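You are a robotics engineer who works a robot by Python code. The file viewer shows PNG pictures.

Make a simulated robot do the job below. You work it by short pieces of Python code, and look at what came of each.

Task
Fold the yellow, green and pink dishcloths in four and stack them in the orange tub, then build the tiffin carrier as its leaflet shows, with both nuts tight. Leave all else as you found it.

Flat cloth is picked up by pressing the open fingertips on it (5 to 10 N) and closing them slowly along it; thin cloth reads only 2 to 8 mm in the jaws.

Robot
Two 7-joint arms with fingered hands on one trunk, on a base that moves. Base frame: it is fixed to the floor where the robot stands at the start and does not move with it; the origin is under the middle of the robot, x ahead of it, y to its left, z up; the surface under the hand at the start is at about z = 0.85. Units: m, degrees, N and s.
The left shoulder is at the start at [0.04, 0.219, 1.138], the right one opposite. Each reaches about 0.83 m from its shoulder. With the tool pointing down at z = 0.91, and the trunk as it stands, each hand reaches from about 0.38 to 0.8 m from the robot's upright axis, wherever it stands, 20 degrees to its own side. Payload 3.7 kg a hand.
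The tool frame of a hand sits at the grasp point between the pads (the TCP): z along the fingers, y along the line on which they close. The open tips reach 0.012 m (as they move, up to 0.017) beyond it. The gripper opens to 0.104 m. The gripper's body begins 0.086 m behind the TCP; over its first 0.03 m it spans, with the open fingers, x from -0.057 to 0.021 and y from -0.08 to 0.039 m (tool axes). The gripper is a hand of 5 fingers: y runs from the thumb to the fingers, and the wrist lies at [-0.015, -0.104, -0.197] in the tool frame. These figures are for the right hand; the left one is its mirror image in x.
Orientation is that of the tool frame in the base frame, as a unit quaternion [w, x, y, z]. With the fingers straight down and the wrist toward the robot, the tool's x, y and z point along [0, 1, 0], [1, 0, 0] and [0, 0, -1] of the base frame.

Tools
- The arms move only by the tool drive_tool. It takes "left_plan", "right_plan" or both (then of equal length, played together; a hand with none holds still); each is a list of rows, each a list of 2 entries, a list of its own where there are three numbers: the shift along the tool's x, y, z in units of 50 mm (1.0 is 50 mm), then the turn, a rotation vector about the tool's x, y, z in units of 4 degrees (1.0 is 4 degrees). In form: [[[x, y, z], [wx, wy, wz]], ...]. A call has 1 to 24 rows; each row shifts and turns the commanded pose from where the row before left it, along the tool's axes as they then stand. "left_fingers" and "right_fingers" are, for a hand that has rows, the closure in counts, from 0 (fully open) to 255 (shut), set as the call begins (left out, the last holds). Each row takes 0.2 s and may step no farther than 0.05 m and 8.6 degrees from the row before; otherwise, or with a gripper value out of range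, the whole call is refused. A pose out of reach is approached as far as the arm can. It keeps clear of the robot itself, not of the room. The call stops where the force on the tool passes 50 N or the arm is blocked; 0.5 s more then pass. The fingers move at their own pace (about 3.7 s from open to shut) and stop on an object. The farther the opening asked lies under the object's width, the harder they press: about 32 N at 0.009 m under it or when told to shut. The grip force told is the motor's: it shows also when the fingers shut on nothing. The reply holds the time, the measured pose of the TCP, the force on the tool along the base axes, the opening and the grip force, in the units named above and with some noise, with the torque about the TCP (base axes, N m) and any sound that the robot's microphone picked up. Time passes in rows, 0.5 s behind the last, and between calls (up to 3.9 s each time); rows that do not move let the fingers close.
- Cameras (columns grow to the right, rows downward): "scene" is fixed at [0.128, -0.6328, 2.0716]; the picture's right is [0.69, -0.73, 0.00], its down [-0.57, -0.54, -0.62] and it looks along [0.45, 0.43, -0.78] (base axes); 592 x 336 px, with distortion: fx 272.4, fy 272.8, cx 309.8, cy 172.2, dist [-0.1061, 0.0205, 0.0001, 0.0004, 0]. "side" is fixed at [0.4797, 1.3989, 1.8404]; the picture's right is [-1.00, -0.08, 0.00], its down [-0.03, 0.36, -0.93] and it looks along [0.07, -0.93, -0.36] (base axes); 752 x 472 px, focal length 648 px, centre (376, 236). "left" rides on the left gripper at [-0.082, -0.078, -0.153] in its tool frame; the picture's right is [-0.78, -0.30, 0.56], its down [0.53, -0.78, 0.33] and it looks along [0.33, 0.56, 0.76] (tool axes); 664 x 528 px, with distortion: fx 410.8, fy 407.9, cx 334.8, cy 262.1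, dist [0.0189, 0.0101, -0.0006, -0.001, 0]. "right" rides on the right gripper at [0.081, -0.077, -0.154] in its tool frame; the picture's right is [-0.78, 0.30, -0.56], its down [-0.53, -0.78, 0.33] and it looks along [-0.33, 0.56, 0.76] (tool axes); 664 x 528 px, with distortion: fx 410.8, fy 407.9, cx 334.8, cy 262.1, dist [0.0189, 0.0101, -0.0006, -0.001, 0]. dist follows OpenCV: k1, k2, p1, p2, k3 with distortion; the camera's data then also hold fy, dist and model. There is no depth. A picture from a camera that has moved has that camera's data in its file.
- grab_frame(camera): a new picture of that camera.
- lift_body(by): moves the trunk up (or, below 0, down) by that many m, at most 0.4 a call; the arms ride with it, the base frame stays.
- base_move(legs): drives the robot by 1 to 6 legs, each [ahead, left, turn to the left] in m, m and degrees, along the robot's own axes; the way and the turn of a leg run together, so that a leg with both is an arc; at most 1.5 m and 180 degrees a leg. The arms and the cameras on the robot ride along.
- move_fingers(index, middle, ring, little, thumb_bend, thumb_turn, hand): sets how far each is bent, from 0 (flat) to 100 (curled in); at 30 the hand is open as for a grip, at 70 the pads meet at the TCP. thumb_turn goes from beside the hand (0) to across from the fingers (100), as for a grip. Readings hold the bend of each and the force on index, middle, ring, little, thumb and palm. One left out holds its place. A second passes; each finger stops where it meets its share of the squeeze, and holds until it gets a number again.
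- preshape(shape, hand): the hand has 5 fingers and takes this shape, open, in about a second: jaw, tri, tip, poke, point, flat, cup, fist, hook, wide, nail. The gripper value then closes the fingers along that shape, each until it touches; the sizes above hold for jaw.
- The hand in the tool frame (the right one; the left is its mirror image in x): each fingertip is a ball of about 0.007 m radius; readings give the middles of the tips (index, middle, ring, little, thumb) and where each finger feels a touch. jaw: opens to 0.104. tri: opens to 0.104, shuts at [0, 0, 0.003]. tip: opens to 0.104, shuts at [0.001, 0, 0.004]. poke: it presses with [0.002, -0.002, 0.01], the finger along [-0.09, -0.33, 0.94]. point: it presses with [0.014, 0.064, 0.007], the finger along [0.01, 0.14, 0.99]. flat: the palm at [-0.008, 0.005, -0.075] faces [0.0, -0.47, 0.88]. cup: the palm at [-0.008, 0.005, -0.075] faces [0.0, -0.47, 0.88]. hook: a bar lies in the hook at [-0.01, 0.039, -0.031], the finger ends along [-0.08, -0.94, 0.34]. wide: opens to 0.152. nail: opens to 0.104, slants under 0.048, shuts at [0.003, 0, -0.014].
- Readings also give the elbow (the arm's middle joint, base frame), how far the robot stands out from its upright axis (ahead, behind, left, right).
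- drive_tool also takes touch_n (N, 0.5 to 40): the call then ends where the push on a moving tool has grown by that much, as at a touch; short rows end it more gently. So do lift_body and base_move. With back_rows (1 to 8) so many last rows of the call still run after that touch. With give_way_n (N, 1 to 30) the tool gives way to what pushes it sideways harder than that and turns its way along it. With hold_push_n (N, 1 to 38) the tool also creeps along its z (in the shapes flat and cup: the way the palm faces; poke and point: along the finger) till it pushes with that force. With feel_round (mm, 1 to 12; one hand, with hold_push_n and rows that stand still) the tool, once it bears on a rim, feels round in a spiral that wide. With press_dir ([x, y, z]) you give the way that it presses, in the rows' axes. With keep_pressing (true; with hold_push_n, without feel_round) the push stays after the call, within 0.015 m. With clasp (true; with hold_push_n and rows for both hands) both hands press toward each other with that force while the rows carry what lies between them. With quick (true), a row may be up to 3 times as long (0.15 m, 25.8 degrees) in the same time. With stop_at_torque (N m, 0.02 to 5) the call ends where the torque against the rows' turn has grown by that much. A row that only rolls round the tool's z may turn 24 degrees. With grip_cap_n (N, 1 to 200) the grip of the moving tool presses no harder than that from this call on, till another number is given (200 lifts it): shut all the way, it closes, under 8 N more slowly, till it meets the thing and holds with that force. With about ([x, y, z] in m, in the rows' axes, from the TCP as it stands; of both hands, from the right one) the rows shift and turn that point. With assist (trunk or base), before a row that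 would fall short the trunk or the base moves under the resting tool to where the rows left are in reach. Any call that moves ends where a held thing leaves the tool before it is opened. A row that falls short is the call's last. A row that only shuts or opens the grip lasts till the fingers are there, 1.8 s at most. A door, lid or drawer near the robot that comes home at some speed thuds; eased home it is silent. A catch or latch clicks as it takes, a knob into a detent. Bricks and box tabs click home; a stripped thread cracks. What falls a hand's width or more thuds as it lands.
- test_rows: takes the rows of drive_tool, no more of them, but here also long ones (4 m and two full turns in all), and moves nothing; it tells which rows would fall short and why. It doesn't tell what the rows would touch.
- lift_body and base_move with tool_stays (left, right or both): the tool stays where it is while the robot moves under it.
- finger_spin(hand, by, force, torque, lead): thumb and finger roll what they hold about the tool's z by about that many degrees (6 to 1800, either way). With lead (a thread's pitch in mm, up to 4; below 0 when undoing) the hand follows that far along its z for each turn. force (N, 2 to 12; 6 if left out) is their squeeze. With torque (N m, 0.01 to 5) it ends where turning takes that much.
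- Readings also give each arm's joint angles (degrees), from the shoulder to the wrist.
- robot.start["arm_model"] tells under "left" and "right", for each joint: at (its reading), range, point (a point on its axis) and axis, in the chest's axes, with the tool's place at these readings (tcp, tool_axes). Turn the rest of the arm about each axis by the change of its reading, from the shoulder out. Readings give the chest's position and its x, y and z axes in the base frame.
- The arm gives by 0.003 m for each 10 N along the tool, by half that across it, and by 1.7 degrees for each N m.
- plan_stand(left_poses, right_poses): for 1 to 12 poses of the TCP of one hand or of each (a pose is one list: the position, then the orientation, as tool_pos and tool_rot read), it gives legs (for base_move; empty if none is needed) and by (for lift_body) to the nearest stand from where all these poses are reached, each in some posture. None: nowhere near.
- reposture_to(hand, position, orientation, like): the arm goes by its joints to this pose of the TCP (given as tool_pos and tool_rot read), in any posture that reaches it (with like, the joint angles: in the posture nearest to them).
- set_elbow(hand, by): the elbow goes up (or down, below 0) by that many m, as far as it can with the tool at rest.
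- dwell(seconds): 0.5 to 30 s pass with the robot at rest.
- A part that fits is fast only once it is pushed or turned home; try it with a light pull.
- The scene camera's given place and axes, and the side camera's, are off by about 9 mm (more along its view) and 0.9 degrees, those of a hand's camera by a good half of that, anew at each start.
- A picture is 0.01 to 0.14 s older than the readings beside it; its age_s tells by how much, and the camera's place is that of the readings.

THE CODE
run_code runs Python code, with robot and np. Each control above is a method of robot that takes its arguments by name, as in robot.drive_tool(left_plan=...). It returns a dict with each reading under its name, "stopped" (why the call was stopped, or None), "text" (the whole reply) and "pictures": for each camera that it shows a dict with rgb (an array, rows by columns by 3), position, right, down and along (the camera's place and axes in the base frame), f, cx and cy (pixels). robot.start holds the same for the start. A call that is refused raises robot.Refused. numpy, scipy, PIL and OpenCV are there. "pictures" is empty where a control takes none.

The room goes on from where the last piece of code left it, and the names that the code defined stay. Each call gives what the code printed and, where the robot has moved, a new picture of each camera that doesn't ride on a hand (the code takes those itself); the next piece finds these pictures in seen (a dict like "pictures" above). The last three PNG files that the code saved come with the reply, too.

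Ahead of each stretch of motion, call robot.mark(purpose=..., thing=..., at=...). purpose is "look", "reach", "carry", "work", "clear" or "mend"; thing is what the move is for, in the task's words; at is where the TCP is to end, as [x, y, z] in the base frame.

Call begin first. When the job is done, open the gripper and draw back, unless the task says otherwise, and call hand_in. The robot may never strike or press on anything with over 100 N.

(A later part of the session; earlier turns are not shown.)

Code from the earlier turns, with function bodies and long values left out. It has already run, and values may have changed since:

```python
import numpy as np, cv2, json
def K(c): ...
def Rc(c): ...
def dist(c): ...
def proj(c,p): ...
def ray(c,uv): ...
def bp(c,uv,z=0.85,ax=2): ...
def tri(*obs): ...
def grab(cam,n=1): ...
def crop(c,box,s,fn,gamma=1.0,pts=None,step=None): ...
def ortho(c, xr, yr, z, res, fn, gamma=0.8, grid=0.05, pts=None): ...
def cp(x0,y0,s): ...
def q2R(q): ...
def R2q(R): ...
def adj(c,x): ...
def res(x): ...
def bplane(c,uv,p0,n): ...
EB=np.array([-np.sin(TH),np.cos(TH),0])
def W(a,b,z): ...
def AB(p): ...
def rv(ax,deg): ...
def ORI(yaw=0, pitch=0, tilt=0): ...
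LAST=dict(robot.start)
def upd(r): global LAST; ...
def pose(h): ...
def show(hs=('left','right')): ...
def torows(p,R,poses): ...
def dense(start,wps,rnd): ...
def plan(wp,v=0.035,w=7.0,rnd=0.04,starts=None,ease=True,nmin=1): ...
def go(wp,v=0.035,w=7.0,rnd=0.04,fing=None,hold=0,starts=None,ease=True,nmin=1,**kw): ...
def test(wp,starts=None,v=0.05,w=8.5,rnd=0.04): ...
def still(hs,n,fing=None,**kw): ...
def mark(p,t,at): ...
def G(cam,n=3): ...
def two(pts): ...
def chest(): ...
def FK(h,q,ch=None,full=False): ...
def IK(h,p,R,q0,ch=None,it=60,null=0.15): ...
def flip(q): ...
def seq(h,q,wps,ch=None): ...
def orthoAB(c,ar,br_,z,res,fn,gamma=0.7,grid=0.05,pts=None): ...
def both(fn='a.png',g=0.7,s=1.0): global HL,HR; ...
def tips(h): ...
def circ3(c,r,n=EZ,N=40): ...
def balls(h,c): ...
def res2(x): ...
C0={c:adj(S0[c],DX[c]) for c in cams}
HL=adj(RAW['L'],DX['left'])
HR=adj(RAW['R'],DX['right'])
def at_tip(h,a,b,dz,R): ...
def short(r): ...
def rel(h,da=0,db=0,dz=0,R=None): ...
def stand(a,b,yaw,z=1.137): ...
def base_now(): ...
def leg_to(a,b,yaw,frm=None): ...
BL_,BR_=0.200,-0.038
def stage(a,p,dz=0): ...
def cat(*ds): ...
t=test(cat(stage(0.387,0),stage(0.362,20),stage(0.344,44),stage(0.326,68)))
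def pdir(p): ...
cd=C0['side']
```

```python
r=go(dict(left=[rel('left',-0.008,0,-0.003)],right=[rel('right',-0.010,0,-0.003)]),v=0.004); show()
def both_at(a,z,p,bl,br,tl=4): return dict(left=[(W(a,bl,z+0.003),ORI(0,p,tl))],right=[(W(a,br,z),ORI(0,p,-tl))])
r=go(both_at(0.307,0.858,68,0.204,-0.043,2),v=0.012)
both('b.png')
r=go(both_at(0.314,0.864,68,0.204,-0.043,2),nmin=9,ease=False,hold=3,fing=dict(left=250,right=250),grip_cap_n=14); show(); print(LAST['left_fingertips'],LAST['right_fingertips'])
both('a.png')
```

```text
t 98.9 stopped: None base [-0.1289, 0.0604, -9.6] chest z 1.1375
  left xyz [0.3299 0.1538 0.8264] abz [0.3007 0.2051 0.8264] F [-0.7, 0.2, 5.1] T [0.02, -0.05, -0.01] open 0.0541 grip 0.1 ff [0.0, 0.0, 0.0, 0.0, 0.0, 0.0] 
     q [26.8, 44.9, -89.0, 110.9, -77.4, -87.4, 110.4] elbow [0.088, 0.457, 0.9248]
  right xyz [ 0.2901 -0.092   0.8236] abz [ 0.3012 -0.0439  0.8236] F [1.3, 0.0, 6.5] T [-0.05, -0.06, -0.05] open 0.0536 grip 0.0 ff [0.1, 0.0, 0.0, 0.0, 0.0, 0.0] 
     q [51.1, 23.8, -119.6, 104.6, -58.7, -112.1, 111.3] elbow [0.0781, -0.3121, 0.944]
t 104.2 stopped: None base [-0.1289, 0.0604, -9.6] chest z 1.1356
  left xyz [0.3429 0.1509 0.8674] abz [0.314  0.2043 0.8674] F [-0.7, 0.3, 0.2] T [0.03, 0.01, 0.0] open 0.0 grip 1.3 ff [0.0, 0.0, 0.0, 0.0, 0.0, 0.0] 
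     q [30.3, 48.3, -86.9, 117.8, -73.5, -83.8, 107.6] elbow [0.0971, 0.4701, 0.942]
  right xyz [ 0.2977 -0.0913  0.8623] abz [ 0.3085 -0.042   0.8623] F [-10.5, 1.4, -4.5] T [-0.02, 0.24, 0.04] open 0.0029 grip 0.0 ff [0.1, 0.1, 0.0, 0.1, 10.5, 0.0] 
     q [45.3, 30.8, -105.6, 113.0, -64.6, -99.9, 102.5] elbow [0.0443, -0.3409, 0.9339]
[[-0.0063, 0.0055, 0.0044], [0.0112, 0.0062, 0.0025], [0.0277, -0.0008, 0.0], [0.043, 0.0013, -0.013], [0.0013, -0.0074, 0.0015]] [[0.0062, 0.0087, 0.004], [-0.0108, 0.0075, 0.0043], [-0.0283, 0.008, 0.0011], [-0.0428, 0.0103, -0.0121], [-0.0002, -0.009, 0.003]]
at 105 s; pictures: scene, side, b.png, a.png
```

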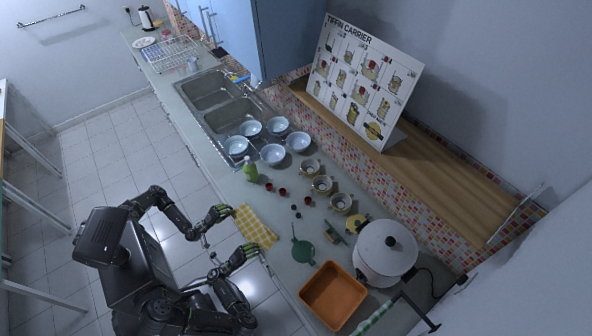

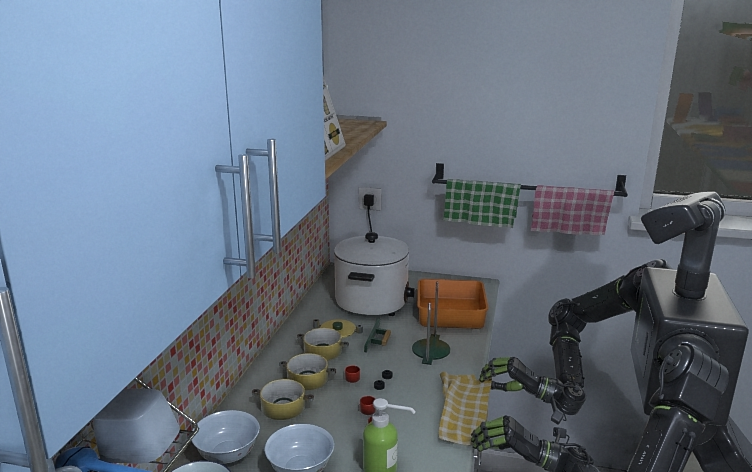

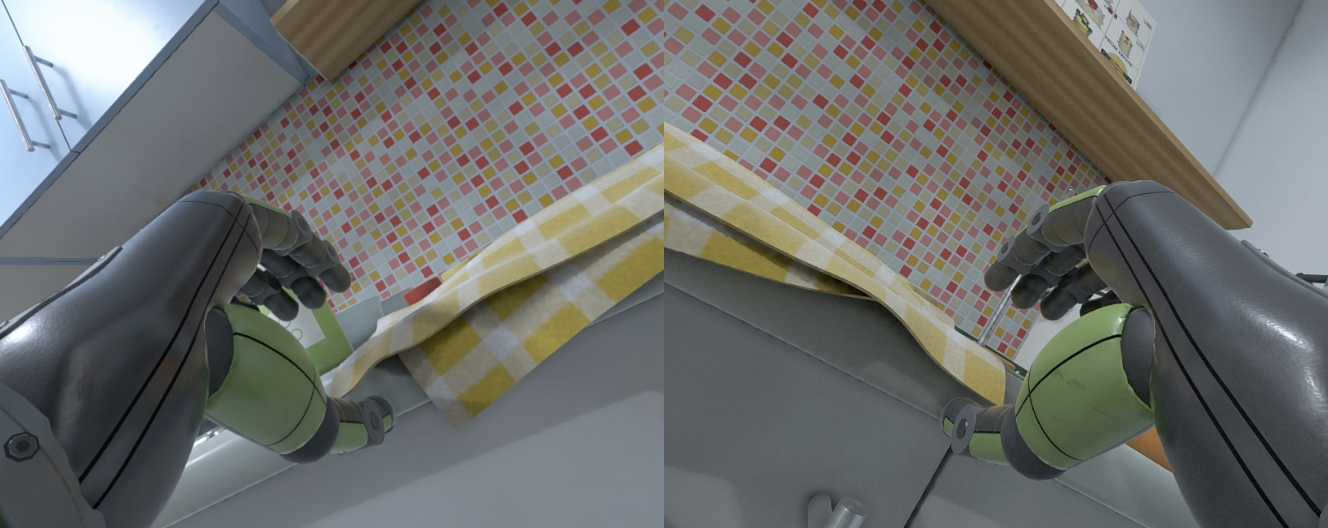

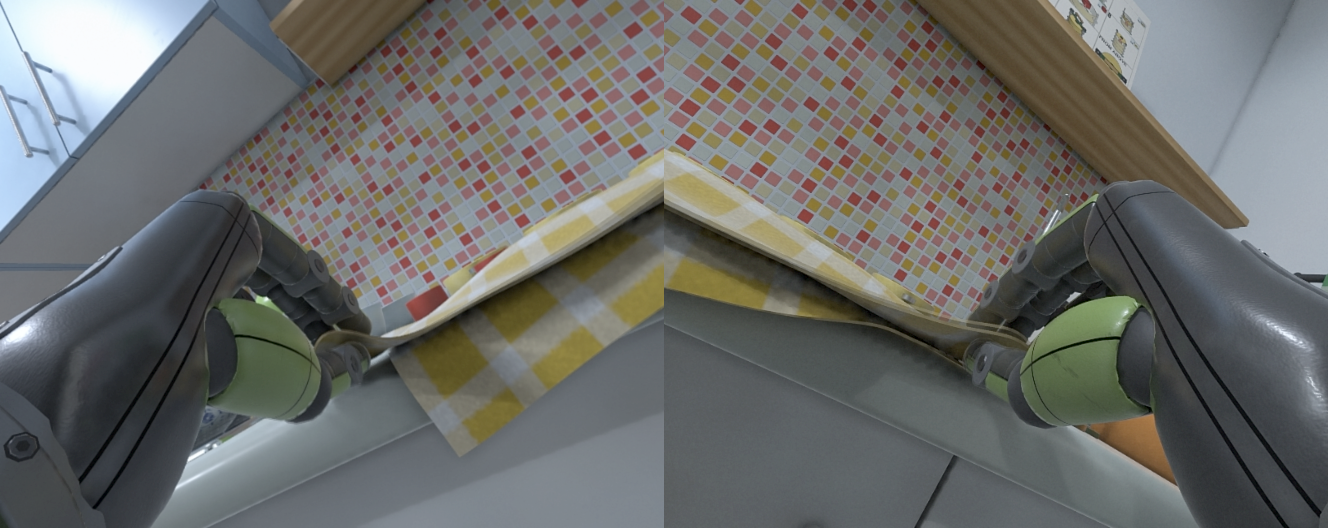

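```python
r=go(dict(left=[rel('left',0,0,0.001)],right=[rel('right',-0.002,0,0.002)]),hold=3,fing=dict(left=255,right=255),grip_cap_n=14); show(); print(LAST['left_fingertips'],LAST['right_fingertips'])
r=go(dict(left=[(W(0.312,0.204,0.885),ORI(0,66,2)),(W(0.325,0.204,0.915),ORI(0,58,2))],right=[(W(0.307,-0.043,0.882),ORI(0,66,-2)),(W(0.325,-0.043,0.912),ORI(0,58,-2))]),v=0.012); show(); print(LAST['left_fingertips'],LAST['right_fingertips'])
both('a.png'); crop(G('side',5),(410,330,530,470),7,'b.png',0.7)
```

```text
t 107.2 stopped: None base [-0.1289, 0.0604, -9.6] chest z 1.1367
  left xyz [0.3432 0.1504 0.8688] abz [0.3144 0.2039 0.8688] F [-0.6, 0.1, 0.5] T [0.04, 0.04, 0.0] open 0.0 grip 14.1 ff [0.0, 0.0, 0.0, 0.0, 0.1, 0.0] 
     q [30.3, 48.3, -86.9, 118.1, -73.5, -83.9, 107.3] elbow [0.0972, 0.47, 0.9431]
  right xyz [ 0.3003 -0.0923  0.8663] abz [ 0.3113 -0.0426  0.8663] F [0.1, 0.2, -0.1] T [-0.04, 0.0, 0.0] open 0.0 grip 13.8 ff [0.0, 0.0, 0.0, 0.0, 0.1, 0.0] 
     q [43.8, 31.2, -103.4, 112.9, -66.1, -98.6, 101.9] elbow [0.0381, -0.3422, 0.9308]
[[-0.0076, 0.0054, 0.0042], [0.0096, 0.0037, 0.0028], [0.0277, -0.0008, 0.0], [0.0423, 0.0017, -0.0119], [0.0011, -0.0056, 0.0012]] [[0.0056, 0.0053, 0.0055], [-0.0106, 0.003, 0.0037], [-0.0288, 0.0007, 0.0008], [-0.0421, 0.0019, -0.0113], [0.0011, -0.0058, 0.0036]]
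t 109.0 stopped: None base [-0.1289, 0.0604, -9.6] chest z 1.1364
  left xyz [0.3536 0.1487 0.9147] abz [0.3249 0.2039 0.9147] F [-0.5, 0.0, 0.1] T [0.03, -0.01, 0.0] open 0.0 grip 13.4 ff [0.0, 0.0, 0.1, 0.0, 0.0, 0.0] 
     q [36.9, 52.5, -82.1, 131.5, -52.8, -80.8, 94.8] elbow [0.112, 0.4838, 0.972]
  right xyz [ 0.3137 -0.0954  0.9122] abz [ 0.325  -0.0435  0.9122] F [0.1, 0.3, 0.0] T [-0.04, 0.01, -0.02] open 0.0 grip 13.9 ff [0.0, 0.0, 0.0, 0.0, 0.0, 0.1] 
     q [48.7, 34.0, -95.6, 125.3, -49.7, -95.7, 90.8] elbow [0.049, -0.3569, 0.9551]
[[-0.0076, 0.0054, 0.0042], [0.0096, 0.0037, 0.0028], [0.0277, -0.0008, 0.0], [0.0419, 0.0013, -0.0124], [0.0011, -0.0056, 0.0012]] [[0.0056, 0.0053, 0.0055], [-0.0106, 0.003, 0.0037], [-0.0288, 0.0007, 0.0008], [-0.0421, 0.0019, -0.0113], [0.0011, -0.0058, 0.0036]]
at 109 s; pictures: scene, side, a.png, b.png
```

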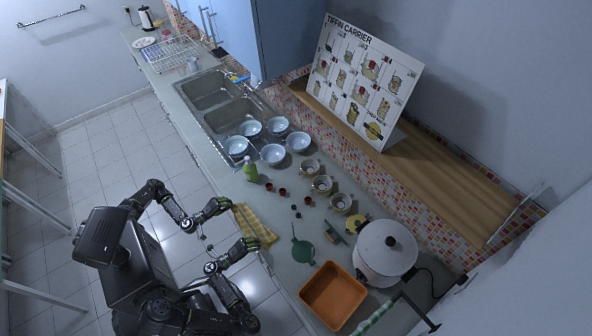

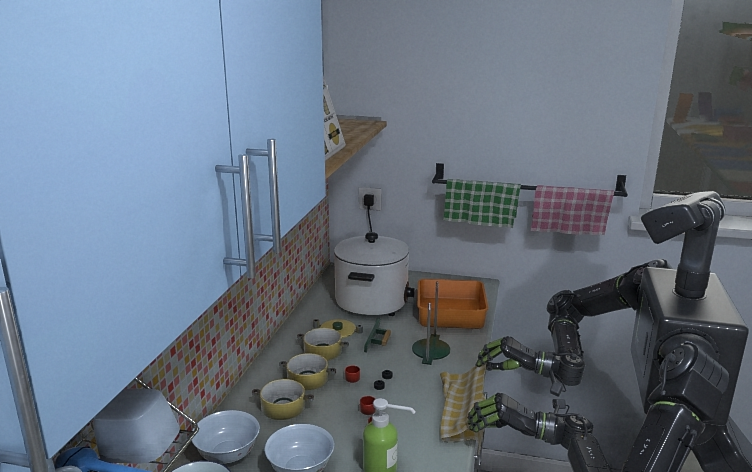

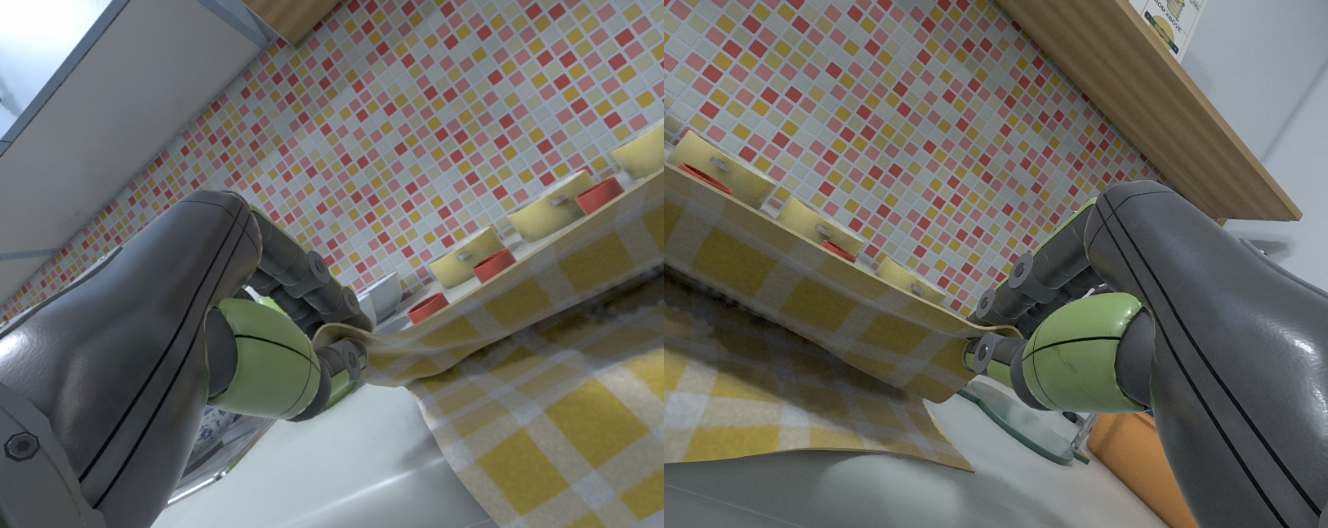

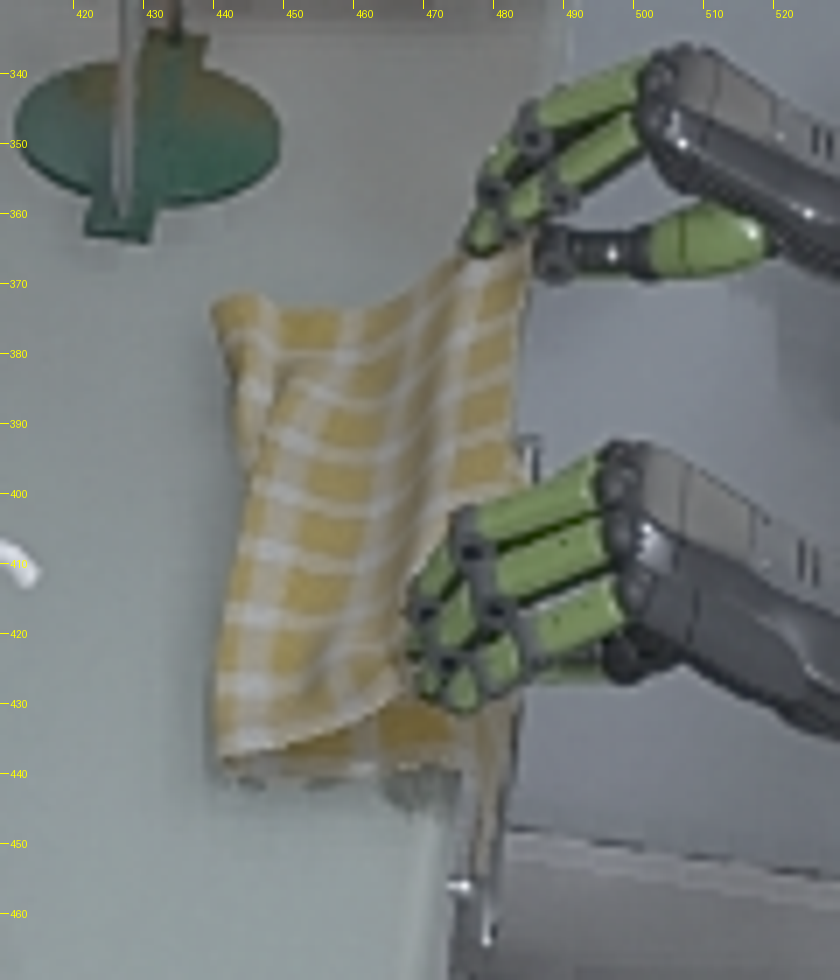

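```python
mark('work','yellow dishcloth',W(0.35,-0.025,0.872))
wp=cat(both_at(0.34,1.0,45,0.215,-0.032,2),both_at(0.355,1.075,30,0.221,-0.026,2))
t=test(cat(wp,both_at(0.48,0.97,25,0.221,-0.026,2),both_at(0.35,0.87,35,0.221,-0.026,2)))
if not short(t):
    r=go(wp,v=0.022); show()
    both('a.png'); crop(G('side',5),(400,270,530,470),5,'b.png',0.7)
```

```text
every row is in reach
left fingertips at the last pose, as now bent (base frame): [[0.386, 0.154, 0.872], [0.387, 0.171, 0.873], [0.385, 0.189, 0.874], [0.381, 0.204, 0.884], [0.377, 0.163, 0.868]]
right fingertips at the last pose, as now bent (base frame): [[0.349, -0.077, 0.869], [0.344, -0.093, 0.869], [0.337, -0.109, 0.87], [0.329, -0.122, 0.882], [0.339, -0.08, 0.863]]
t 111.2 stopped: None base [-0.1289, 0.0604, -9.6] chest z 1.1373
  left xyz [0.3853 0.1616 1.0781] abz [0.3541 0.2217 1.0781] F [-0.2, -0.2, -0.2] T [0.0, -0.04, -0.01] open 0.0 grip 14.0 ff [0.1, 0.0, 0.0, 0.1, 0.0, 0.0] 
     q [72.3, 51.9, -55.1, 136.0, 30.6, -93.3, 65.5] elbow [0.1849, 0.471, 1.0849]
  right xyz [ 0.3469 -0.0831  1.0745] abz [ 0.3558 -0.0259  1.0745] F [0.0, 0.4, 0.1] T [-0.03, 0.01, 0.0] open 0.0 grip 13.7 ff [0.0, 0.0, 0.1, 0.1, 0.1, 0.1] 
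     q [72.3, 23.6, -59.5, 127.8, 17.0, -109.7, 65.5] elbow [0.1381, -0.3208, 1.0568]
at 112 s; pictures: scene, side, a.png, b.png
```

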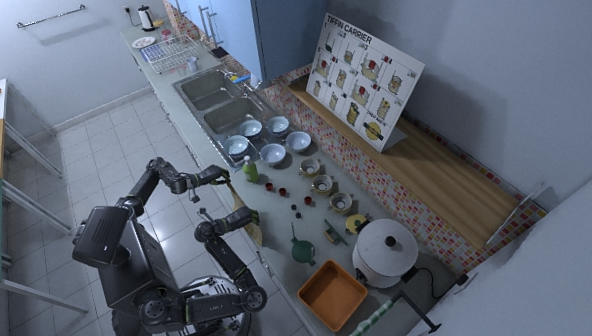

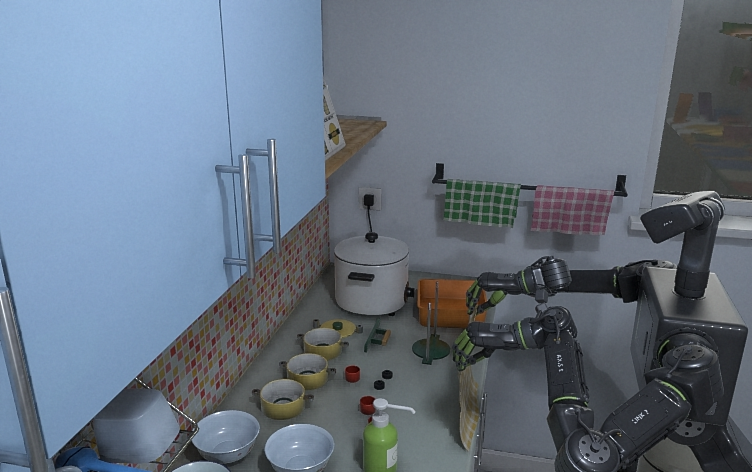

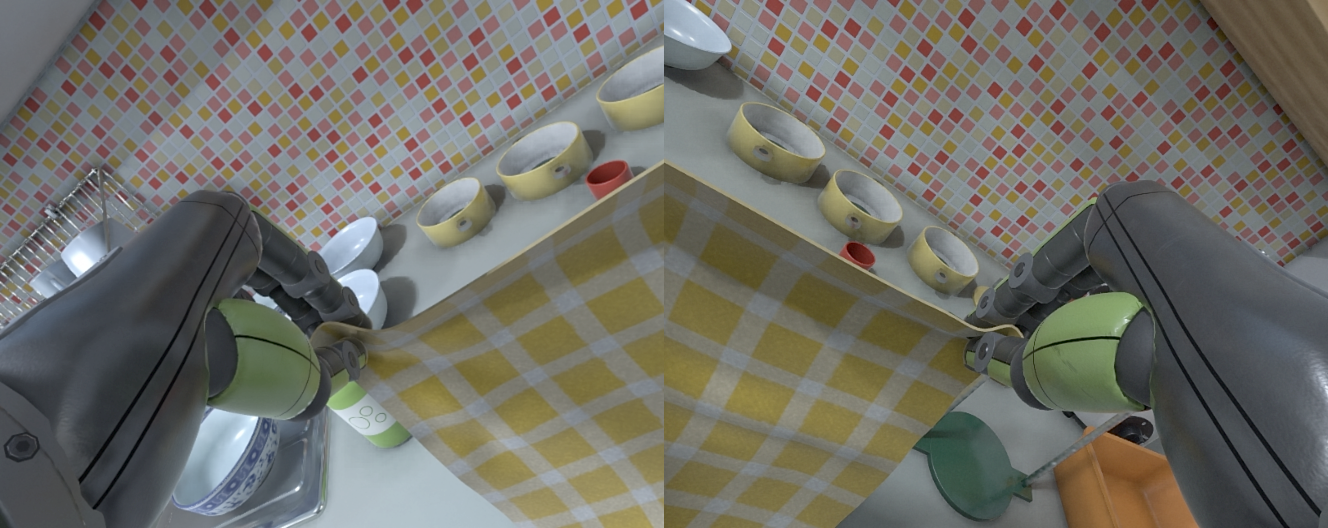

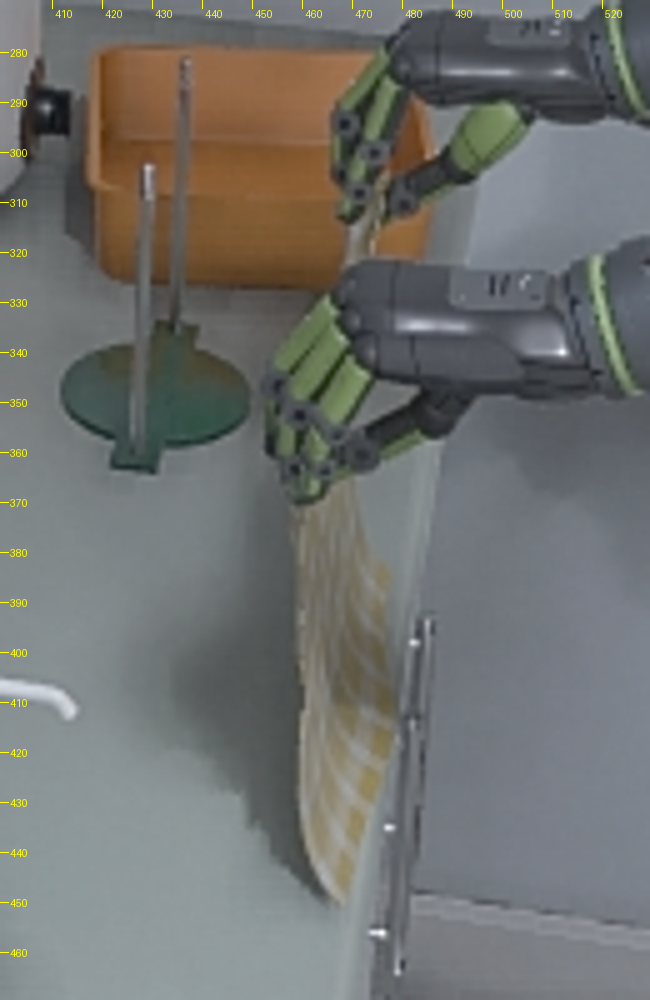

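```python
wp=cat(both_at(0.478,0.968,30,0.221,-0.026,2),both_at(0.43,0.93,30,0.221,-0.026,2))
r=go(wp,v=0.016,rnd=0.012); show()
both('a.png'); crop(G('side',5),(400,320,530,470),6,'b.png',0.7)
sd_=G('side',5); orthoAB(sd_,(0.28,0.52),(-0.1,0.28),0.852,0.0005,'c.png');
```

```text
t 115.0 stopped: None base [-0.1289, 0.0604, -9.6] chest z 1.1358
  left xyz [0.4603 0.149  0.9332] abz [0.4302 0.2214 0.9332] F [-0.6, -0.6, -0.1] T [0.05, -0.06, 0.08] open 0.0 grip 13.9 ff [0.0, 0.1, 0.0, 0.0, 0.0, 0.0] 
     q [55.8, 48.7, -65.6, 118.8, 6.8, -71.3, 70.6] elbow [0.17, 0.4599, 1.018]
  right xyz [ 0.4194 -0.095   0.9303] abz [ 0.4292 -0.026   0.9303] F [0.2, 0.5, 0.1] T [-0.04, 0.03, -0.02] open 0.0 grip 13.6 ff [0.1, 0.1, 0.0, 0.0, 0.0, 0.0] 
     q [58.3, 26.8, -69.9, 111.6, 0.0, -84.8, 71.1] elbow [0.101, -0.33, 0.9888]
at 115 s; pictures: scene, side, a.png, b.png, c.png
```

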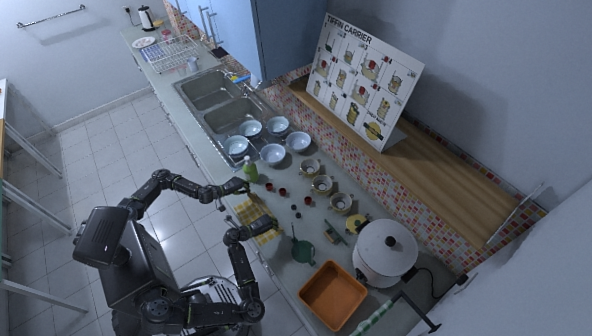

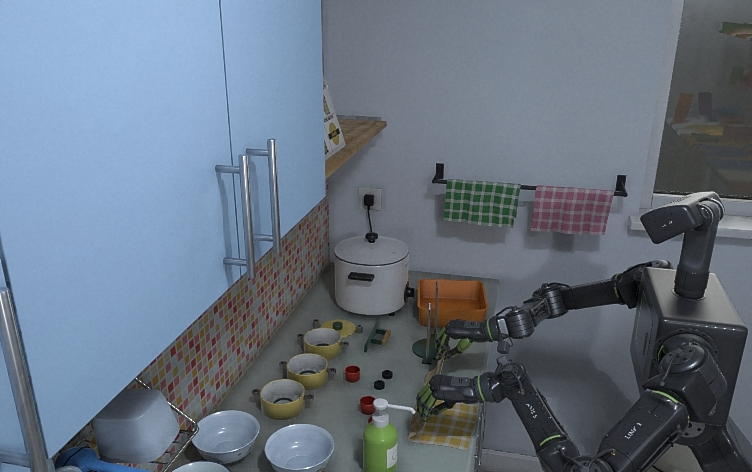

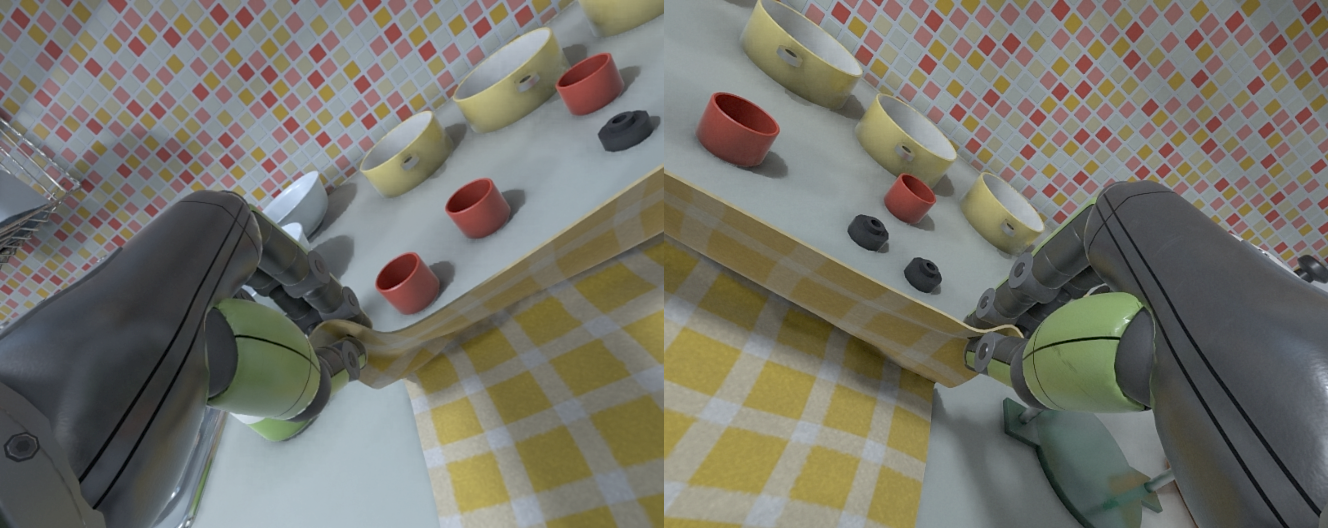

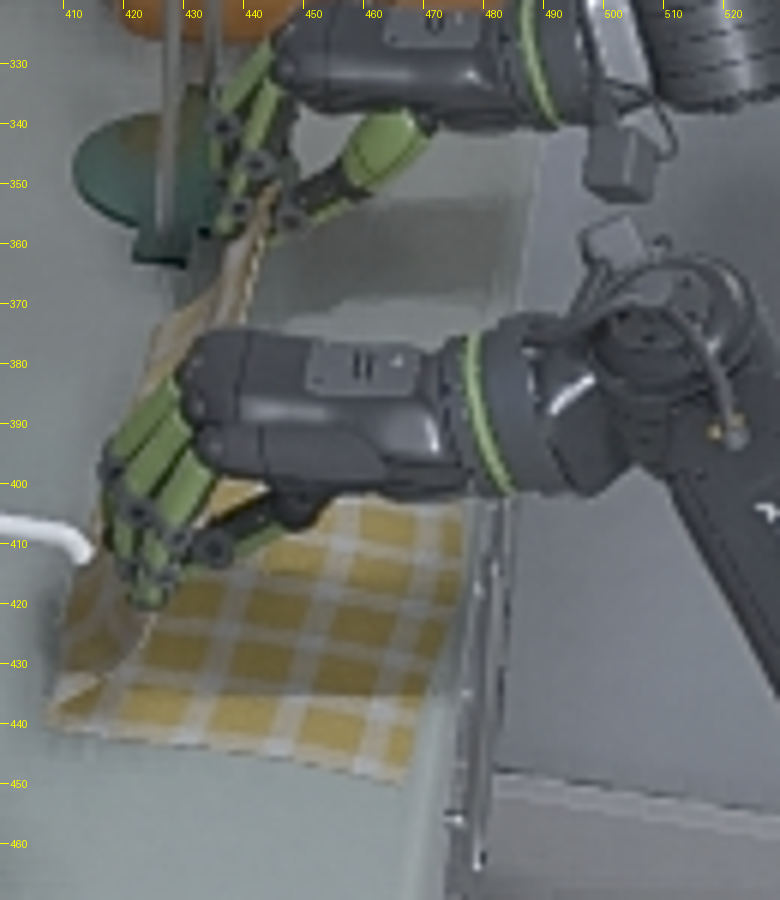

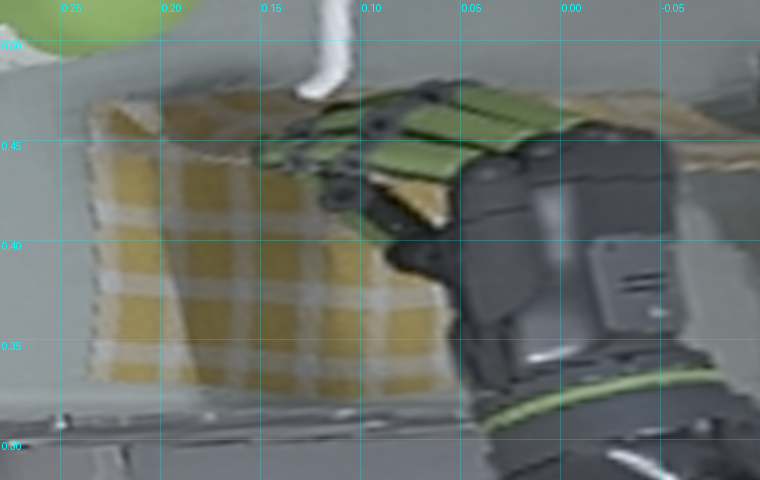

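```python
wp=cat(both_at(0.375,0.895,32,0.221,-0.026,2),both_at(0.353,0.874,35,0.221,-0.026,2))
r=go(wp,v=0.014,rnd=0.02); show()
both('a.png')
orthoAB(HL,(0.28,0.44),(0.10,0.28),0.854,0.00025,'b.png',grid=0.02)
orthoAB(HR,(0.28,0.44),(-0.09,0.09),0.851,0.00025,'c.png',grid=0.02);
```

```text
t 117.2 stopped: None base [-0.1289, 0.0604, -9.6] chest z 1.1354
  left xyz [0.3835 0.1611 0.8773] abz [0.3524 0.221  0.8773] F [-0.1, -0.4, -0.2] T [0.03, -0.04, 0.05] open 0.0 grip 13.9 ff [0.1, 0.1, 0.0, 0.0, 0.1, 0.0] 
     q [41.9, 53.8, -71.4, 130.1, -15.4, -74.5, 82.1] elbow [0.1249, 0.4871, 0.99]
  right xyz [ 0.3445 -0.0829  0.8741] abz [ 0.3534 -0.0261  0.8741] F [0.1, 0.4, 0.2] T [-0.04, 0.05, -0.02] open 0.0 grip 13.8 ff [0.1, 0.0, 0.0, 0.0, 0.0, 0.0] 
     q [47.6, 30.0, -79.3, 121.9, -19.0, -89.7, 79.3] elbow [0.06, -0.339, 0.947]
at 117 s; pictures: scene, side, a.png, b.png, c.png
```

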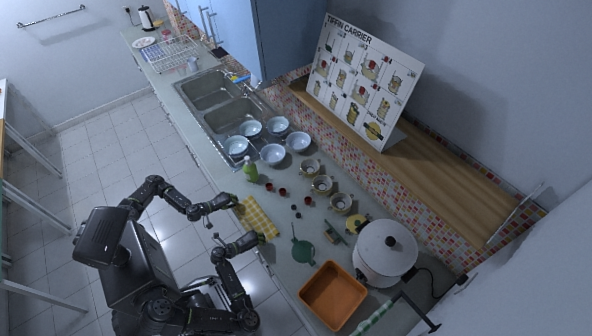

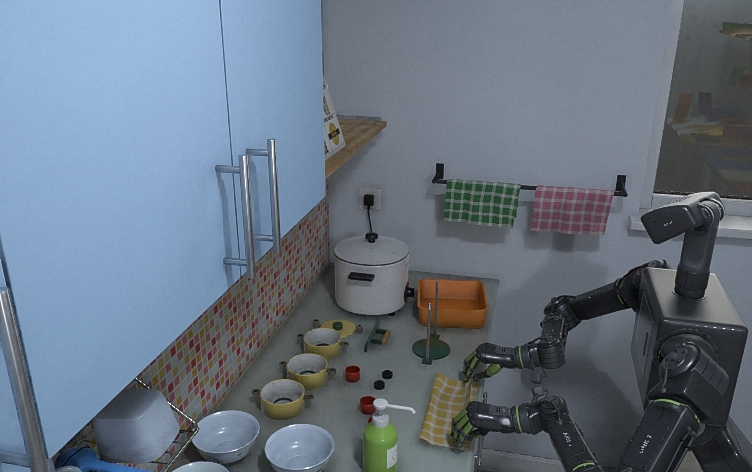

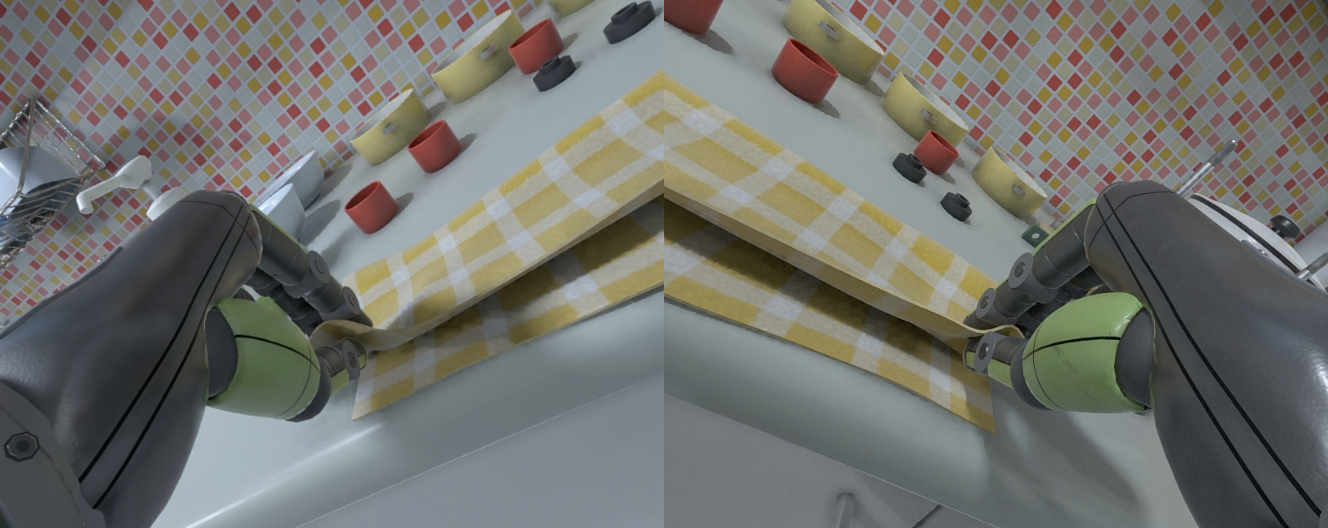

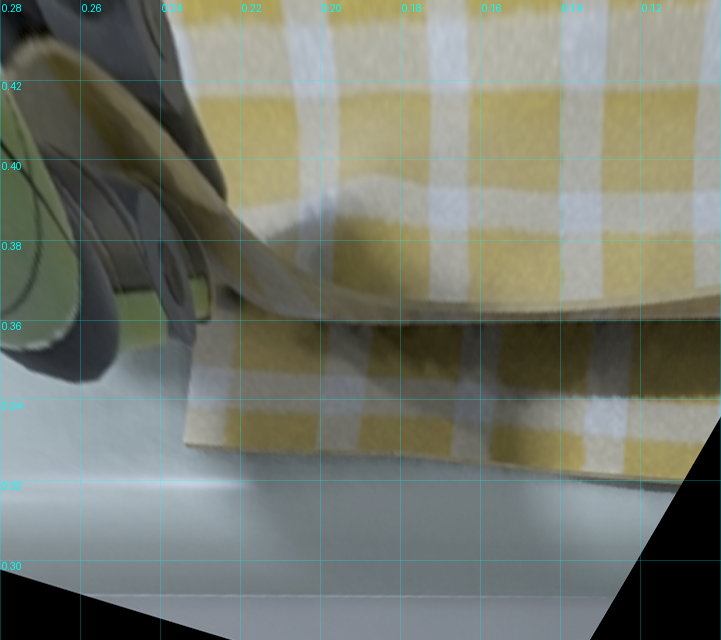

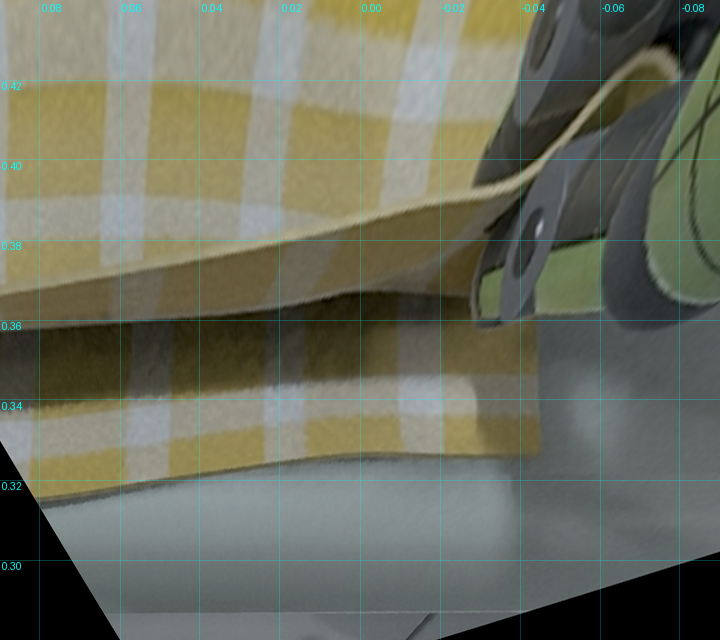

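```python
mark('clear','yellow dishcloth',W(0.30,-0.05,0.89))
r=go(dict(left=[rel('left',-0.001,-0.001,-0.001)],right=[rel('right',-0.001,-0.002,-0.001)]),hold=3,fing=dict(left=200,right=200))
r=go(dict(left=[rel('left',-0.02,0.028,0.003),rel('left',-0.04,0.045,0.03),(W(0.33,0.36,1.08),ORI(0,15,0))],right=[rel('right',-0.02,-0.028,0.003),rel('right',-0.04,-0.04,0.03),(W(0.37,0.0,1.04),ORI(25,0,0))]),v=0.03,rnd=0.02,fing=dict(left=190,right=125)); show()
both('a.png')
orthoAB(HR,(0.28,0.54),(-0.1,0.28),0.853,0.0004,'b.png'); orthoAB(G('scene',8),(0.28,0.54),(-0.1,0.28),0.853,0.0005,'c.png');
```

```text
t 121.0 stopped: None base [-0.1289, 0.0604, -9.6] chest z 1.1358
  left xyz [0.3837 0.3024 1.0801] abz [0.3298 0.3604 1.0801] F [-0.1, 0.0, -0.4] T [0.0, -0.06, 0.0] open 0.0262 grip 0.2 ff [0.0, 0.1, 0.1, 0.1, 0.0, 0.0] 
     q [71.9, 78.0, -46.0, 125.5, 65.2, -76.5, 45.4] elbow [0.0761, 0.5582, 1.1249]
  right xyz [ 0.3656 -0.0595  1.0401] abz [0.3704 0.0004 1.0401] F [0.0, -0.1, 0.0] T [0.01, -0.01, 0.01] open 0.0526 grip 0.0 ff [0.0, 0.0, 0.0, 0.0, 0.0, 0.0] 
     q [77.9, 23.4, -54.7, 103.3, 57.5, -95.2, 40.9] elbow [0.1451, -0.3222, 1.086]
at 121 s; pictures: scene, side, a.png, b.png, c.png
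```

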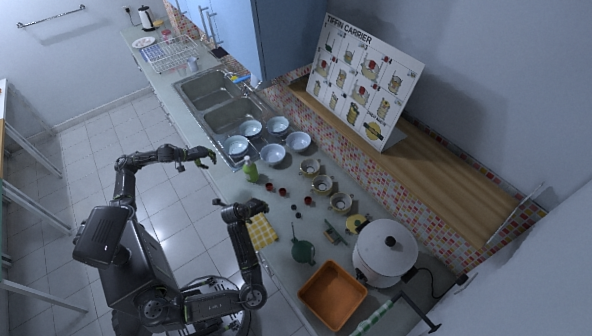

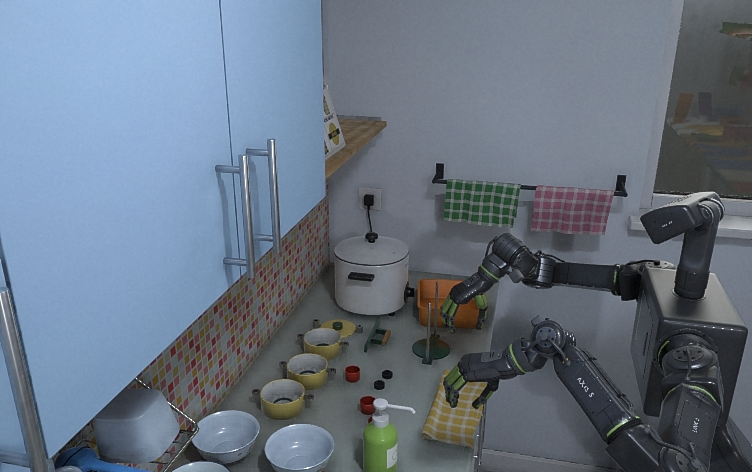

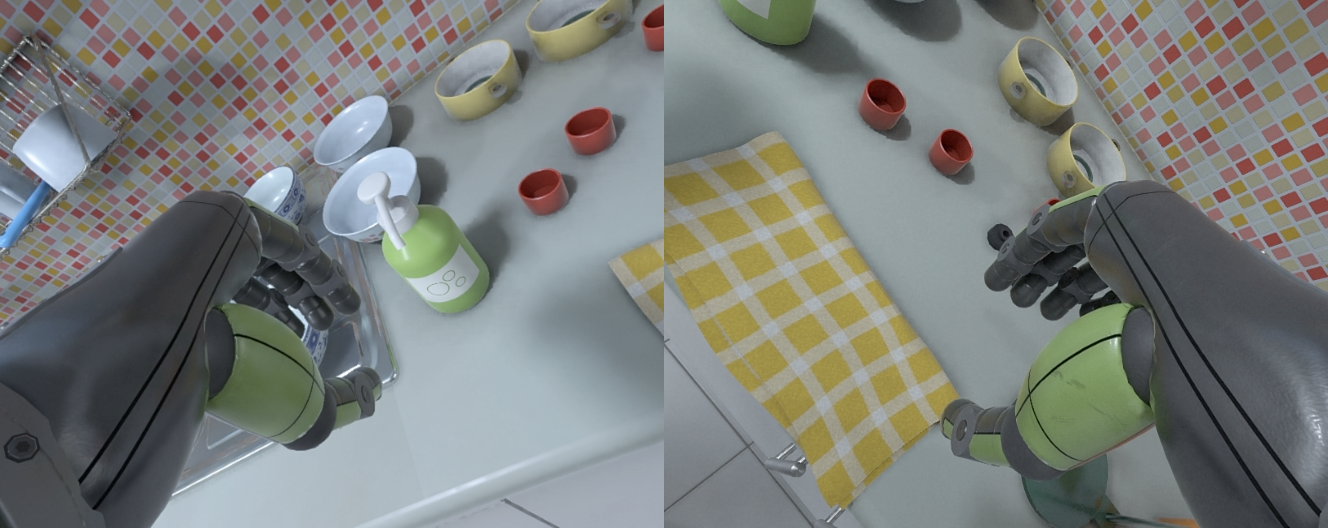

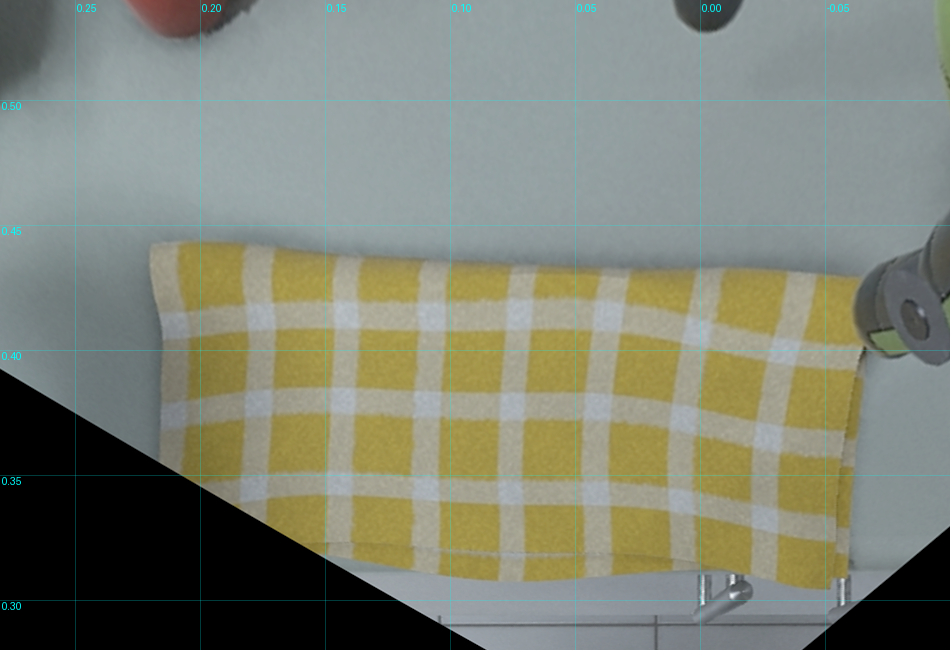

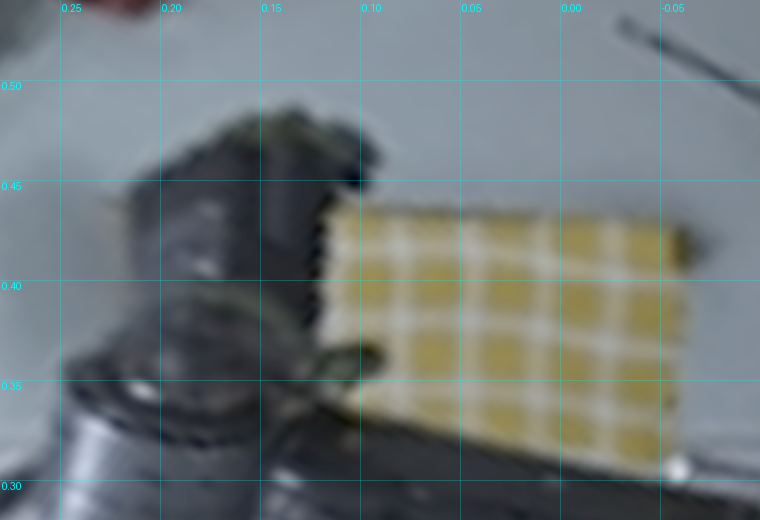

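```python
Rp=ORI(90,1,0)
mark('reach','yellow dishcloth',W(0.378,0.173,0.862))
wp=dict(right=[(W(0.378,0.15,0.95),ORI(80,1,0)),(W(0.378,0.173,0.885),Rp),(W(0.378,0.173,0.869),Rp)])
t=test(dict(right=wp['right']+[(W(0.37,0.08,1.12),ORI(85)),(W(0.35,-0.15,1.14),ORI(50)),(np.array([0.43,-0.495,1.13]),ORI(9.3)),(np.array([0.44,-0.495,1.05]),ORI(9.3)),(np.array([0.31,-0.495,0.93]),ORI(9.3)),(np.array([0.43,-0.495,0.875]),ORI(9.3))]))
if not short(t):
    r=go(wp); 
    r=still('right',7,hold_push_n=7); show('right')
    HR=G('right',2); crop(HR,(0,0,664,528),1.3,'a.png',0.7)
```

```text
every row is in reach
right fingertips at the last pose, as now bent (base frame): [[0.461, -0.49, 0.872], [0.462, -0.507, 0.872], [0.462, -0.524, 0.876], [0.464, -0.538, 0.888], [0.393, -0.496, 0.873]]
t 126.1 stopped: None base [-0.1289, 0.0604, -9.6] chest z 1.1364
  right xyz [0.4011 0.1095 0.8602] abz [0.3781 0.1729 0.8602] F [-0.1, -0.5, 8.6] T [-0.25, 0.07, 0.01] open 0.0532 grip 0.0 ff [0.0, 0.1, 0.0, 0.0, 0.0, 0.0] 
     q [68.3, -1.6, -65.6, 57.8, 82.1, -68.0, -40.9] elbow [0.1719, -0.1859, 1.0282]
at 126 s; pictures: scene, side, a.png
```

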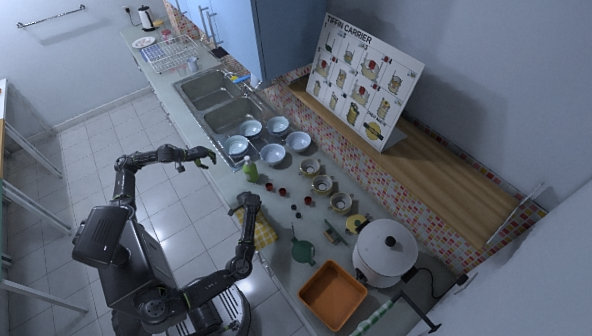

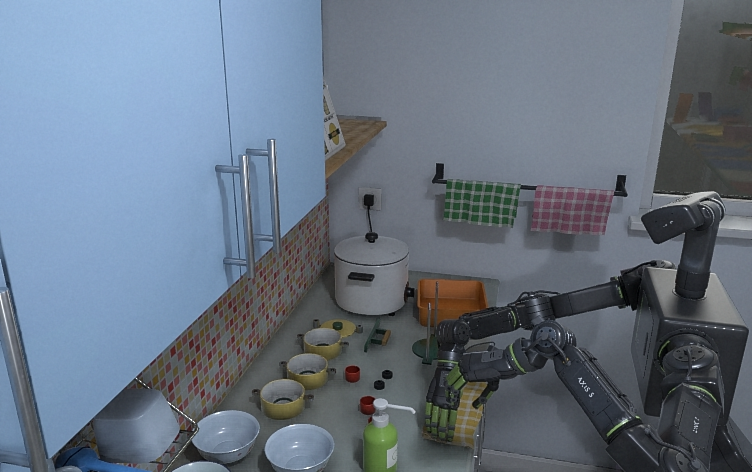

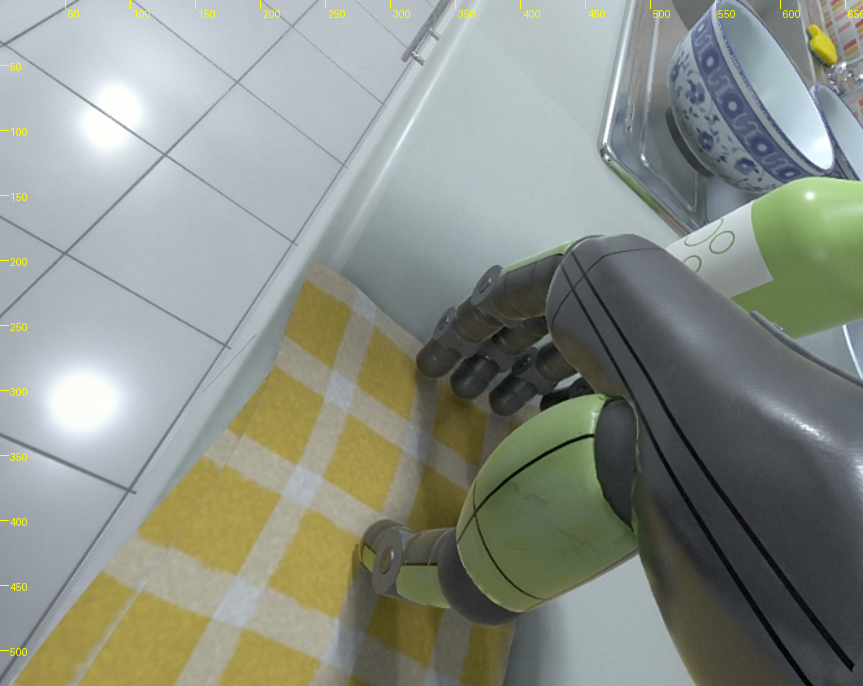

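```python
p,R=pose('right')
r=go(dict(right=[(p,ORI(90,-1,0))]),hold=4,hold_push_n=7); show('right')
r=still('right',11,fing=dict(right=255),hold_push_n=7,grip_cap_n=22); show('right'); print(LAST['right_fingertips'])
HR=G('right',2); crop(HR,(100,150,500,528),2,'a.png',0.7)
mark('work','yellow dishcloth',[0.43,-0.495,0.875])
r=go(dict(right=[rel('right',0.004,0,0.02),rel('right',0.008,-0.02,0.07)]),v=0.014); show('right'); print(LAST['right_fingertips'])
HR=G('right',2); crop(HR,(0,100,500,528),1.8,'b.png',0.7); crop(G('side',5),(400,340,530,470),6,'c.png',0.7)
```

```text
t 127.6 stopped: None base [-0.1289, 0.0603, -9.6] chest z 1.1364
  right xyz [0.4005 0.11   0.861 ] abz [0.3775 0.1733 0.861 ] F [0.0, -1.0, 8.2] T [0.27, 0.01, 0.04] open 0.0517 grip 0.1 ff [0.1, 0.1, 0.0, 0.0, 0.0, 0.0] 
     q [68.9, -2.3, -66.0, 57.1, 81.7, -68.7, -40.5] elbow [0.173, -0.1829, 1.031]
t 132.6 stopped: None base [-0.1289, 0.0604, -9.6] chest z 1.1364
  right xyz [0.4014 0.1099 0.8614] abz [0.3784 0.1733 0.8614] F [1.1, -0.1, 6.2] T [-0.01, -0.01, 0.01] open 0.0 grip 21.8 ff [0.0, 0.0, 0.0, 0.1, 0.1, 0.1] 
     q [69.2, -2.5, -66.1, 56.8, 81.5, -69.0, -40.3] elbow [0.1741, -0.1821, 1.0321]
[[0.0066, 0.0048, 0.0056], [-0.0082, 0.0018, 0.0052], [-0.028, -0.0006, 0.0006], [-0.0423, 0.0021, -0.012], [0.0027, -0.0087, 0.0038]]
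t 134.5 stopped: None base [-0.1289, 0.0604, -9.6] chest z 1.1366
  right xyz [0.4055 0.088  0.9282] abz [0.3859 0.1524 0.9282] F [0.0, 0.1, 0.0] T [-0.03, 0.0, 0.0] open 0.0 grip 22.1 ff [0.0, 0.0, 0.1, 0.1, 0.0, 0.0] 
     q [76.6, 1.0, -66.2, 60.1, 87.6, -73.6, -37.3] elbow [0.183, -0.2029, 1.072]
[[0.0066, 0.0048, 0.0056], [-0.0082, 0.0018, 0.0052], [-0.028, -0.0006, 0.0006], [-0.0423, 0.0021, -0.012], [0.0014, -0.0079, 0.0043]]
at 135 s; pictures: scene, side, a.png, b.png, c.png
```

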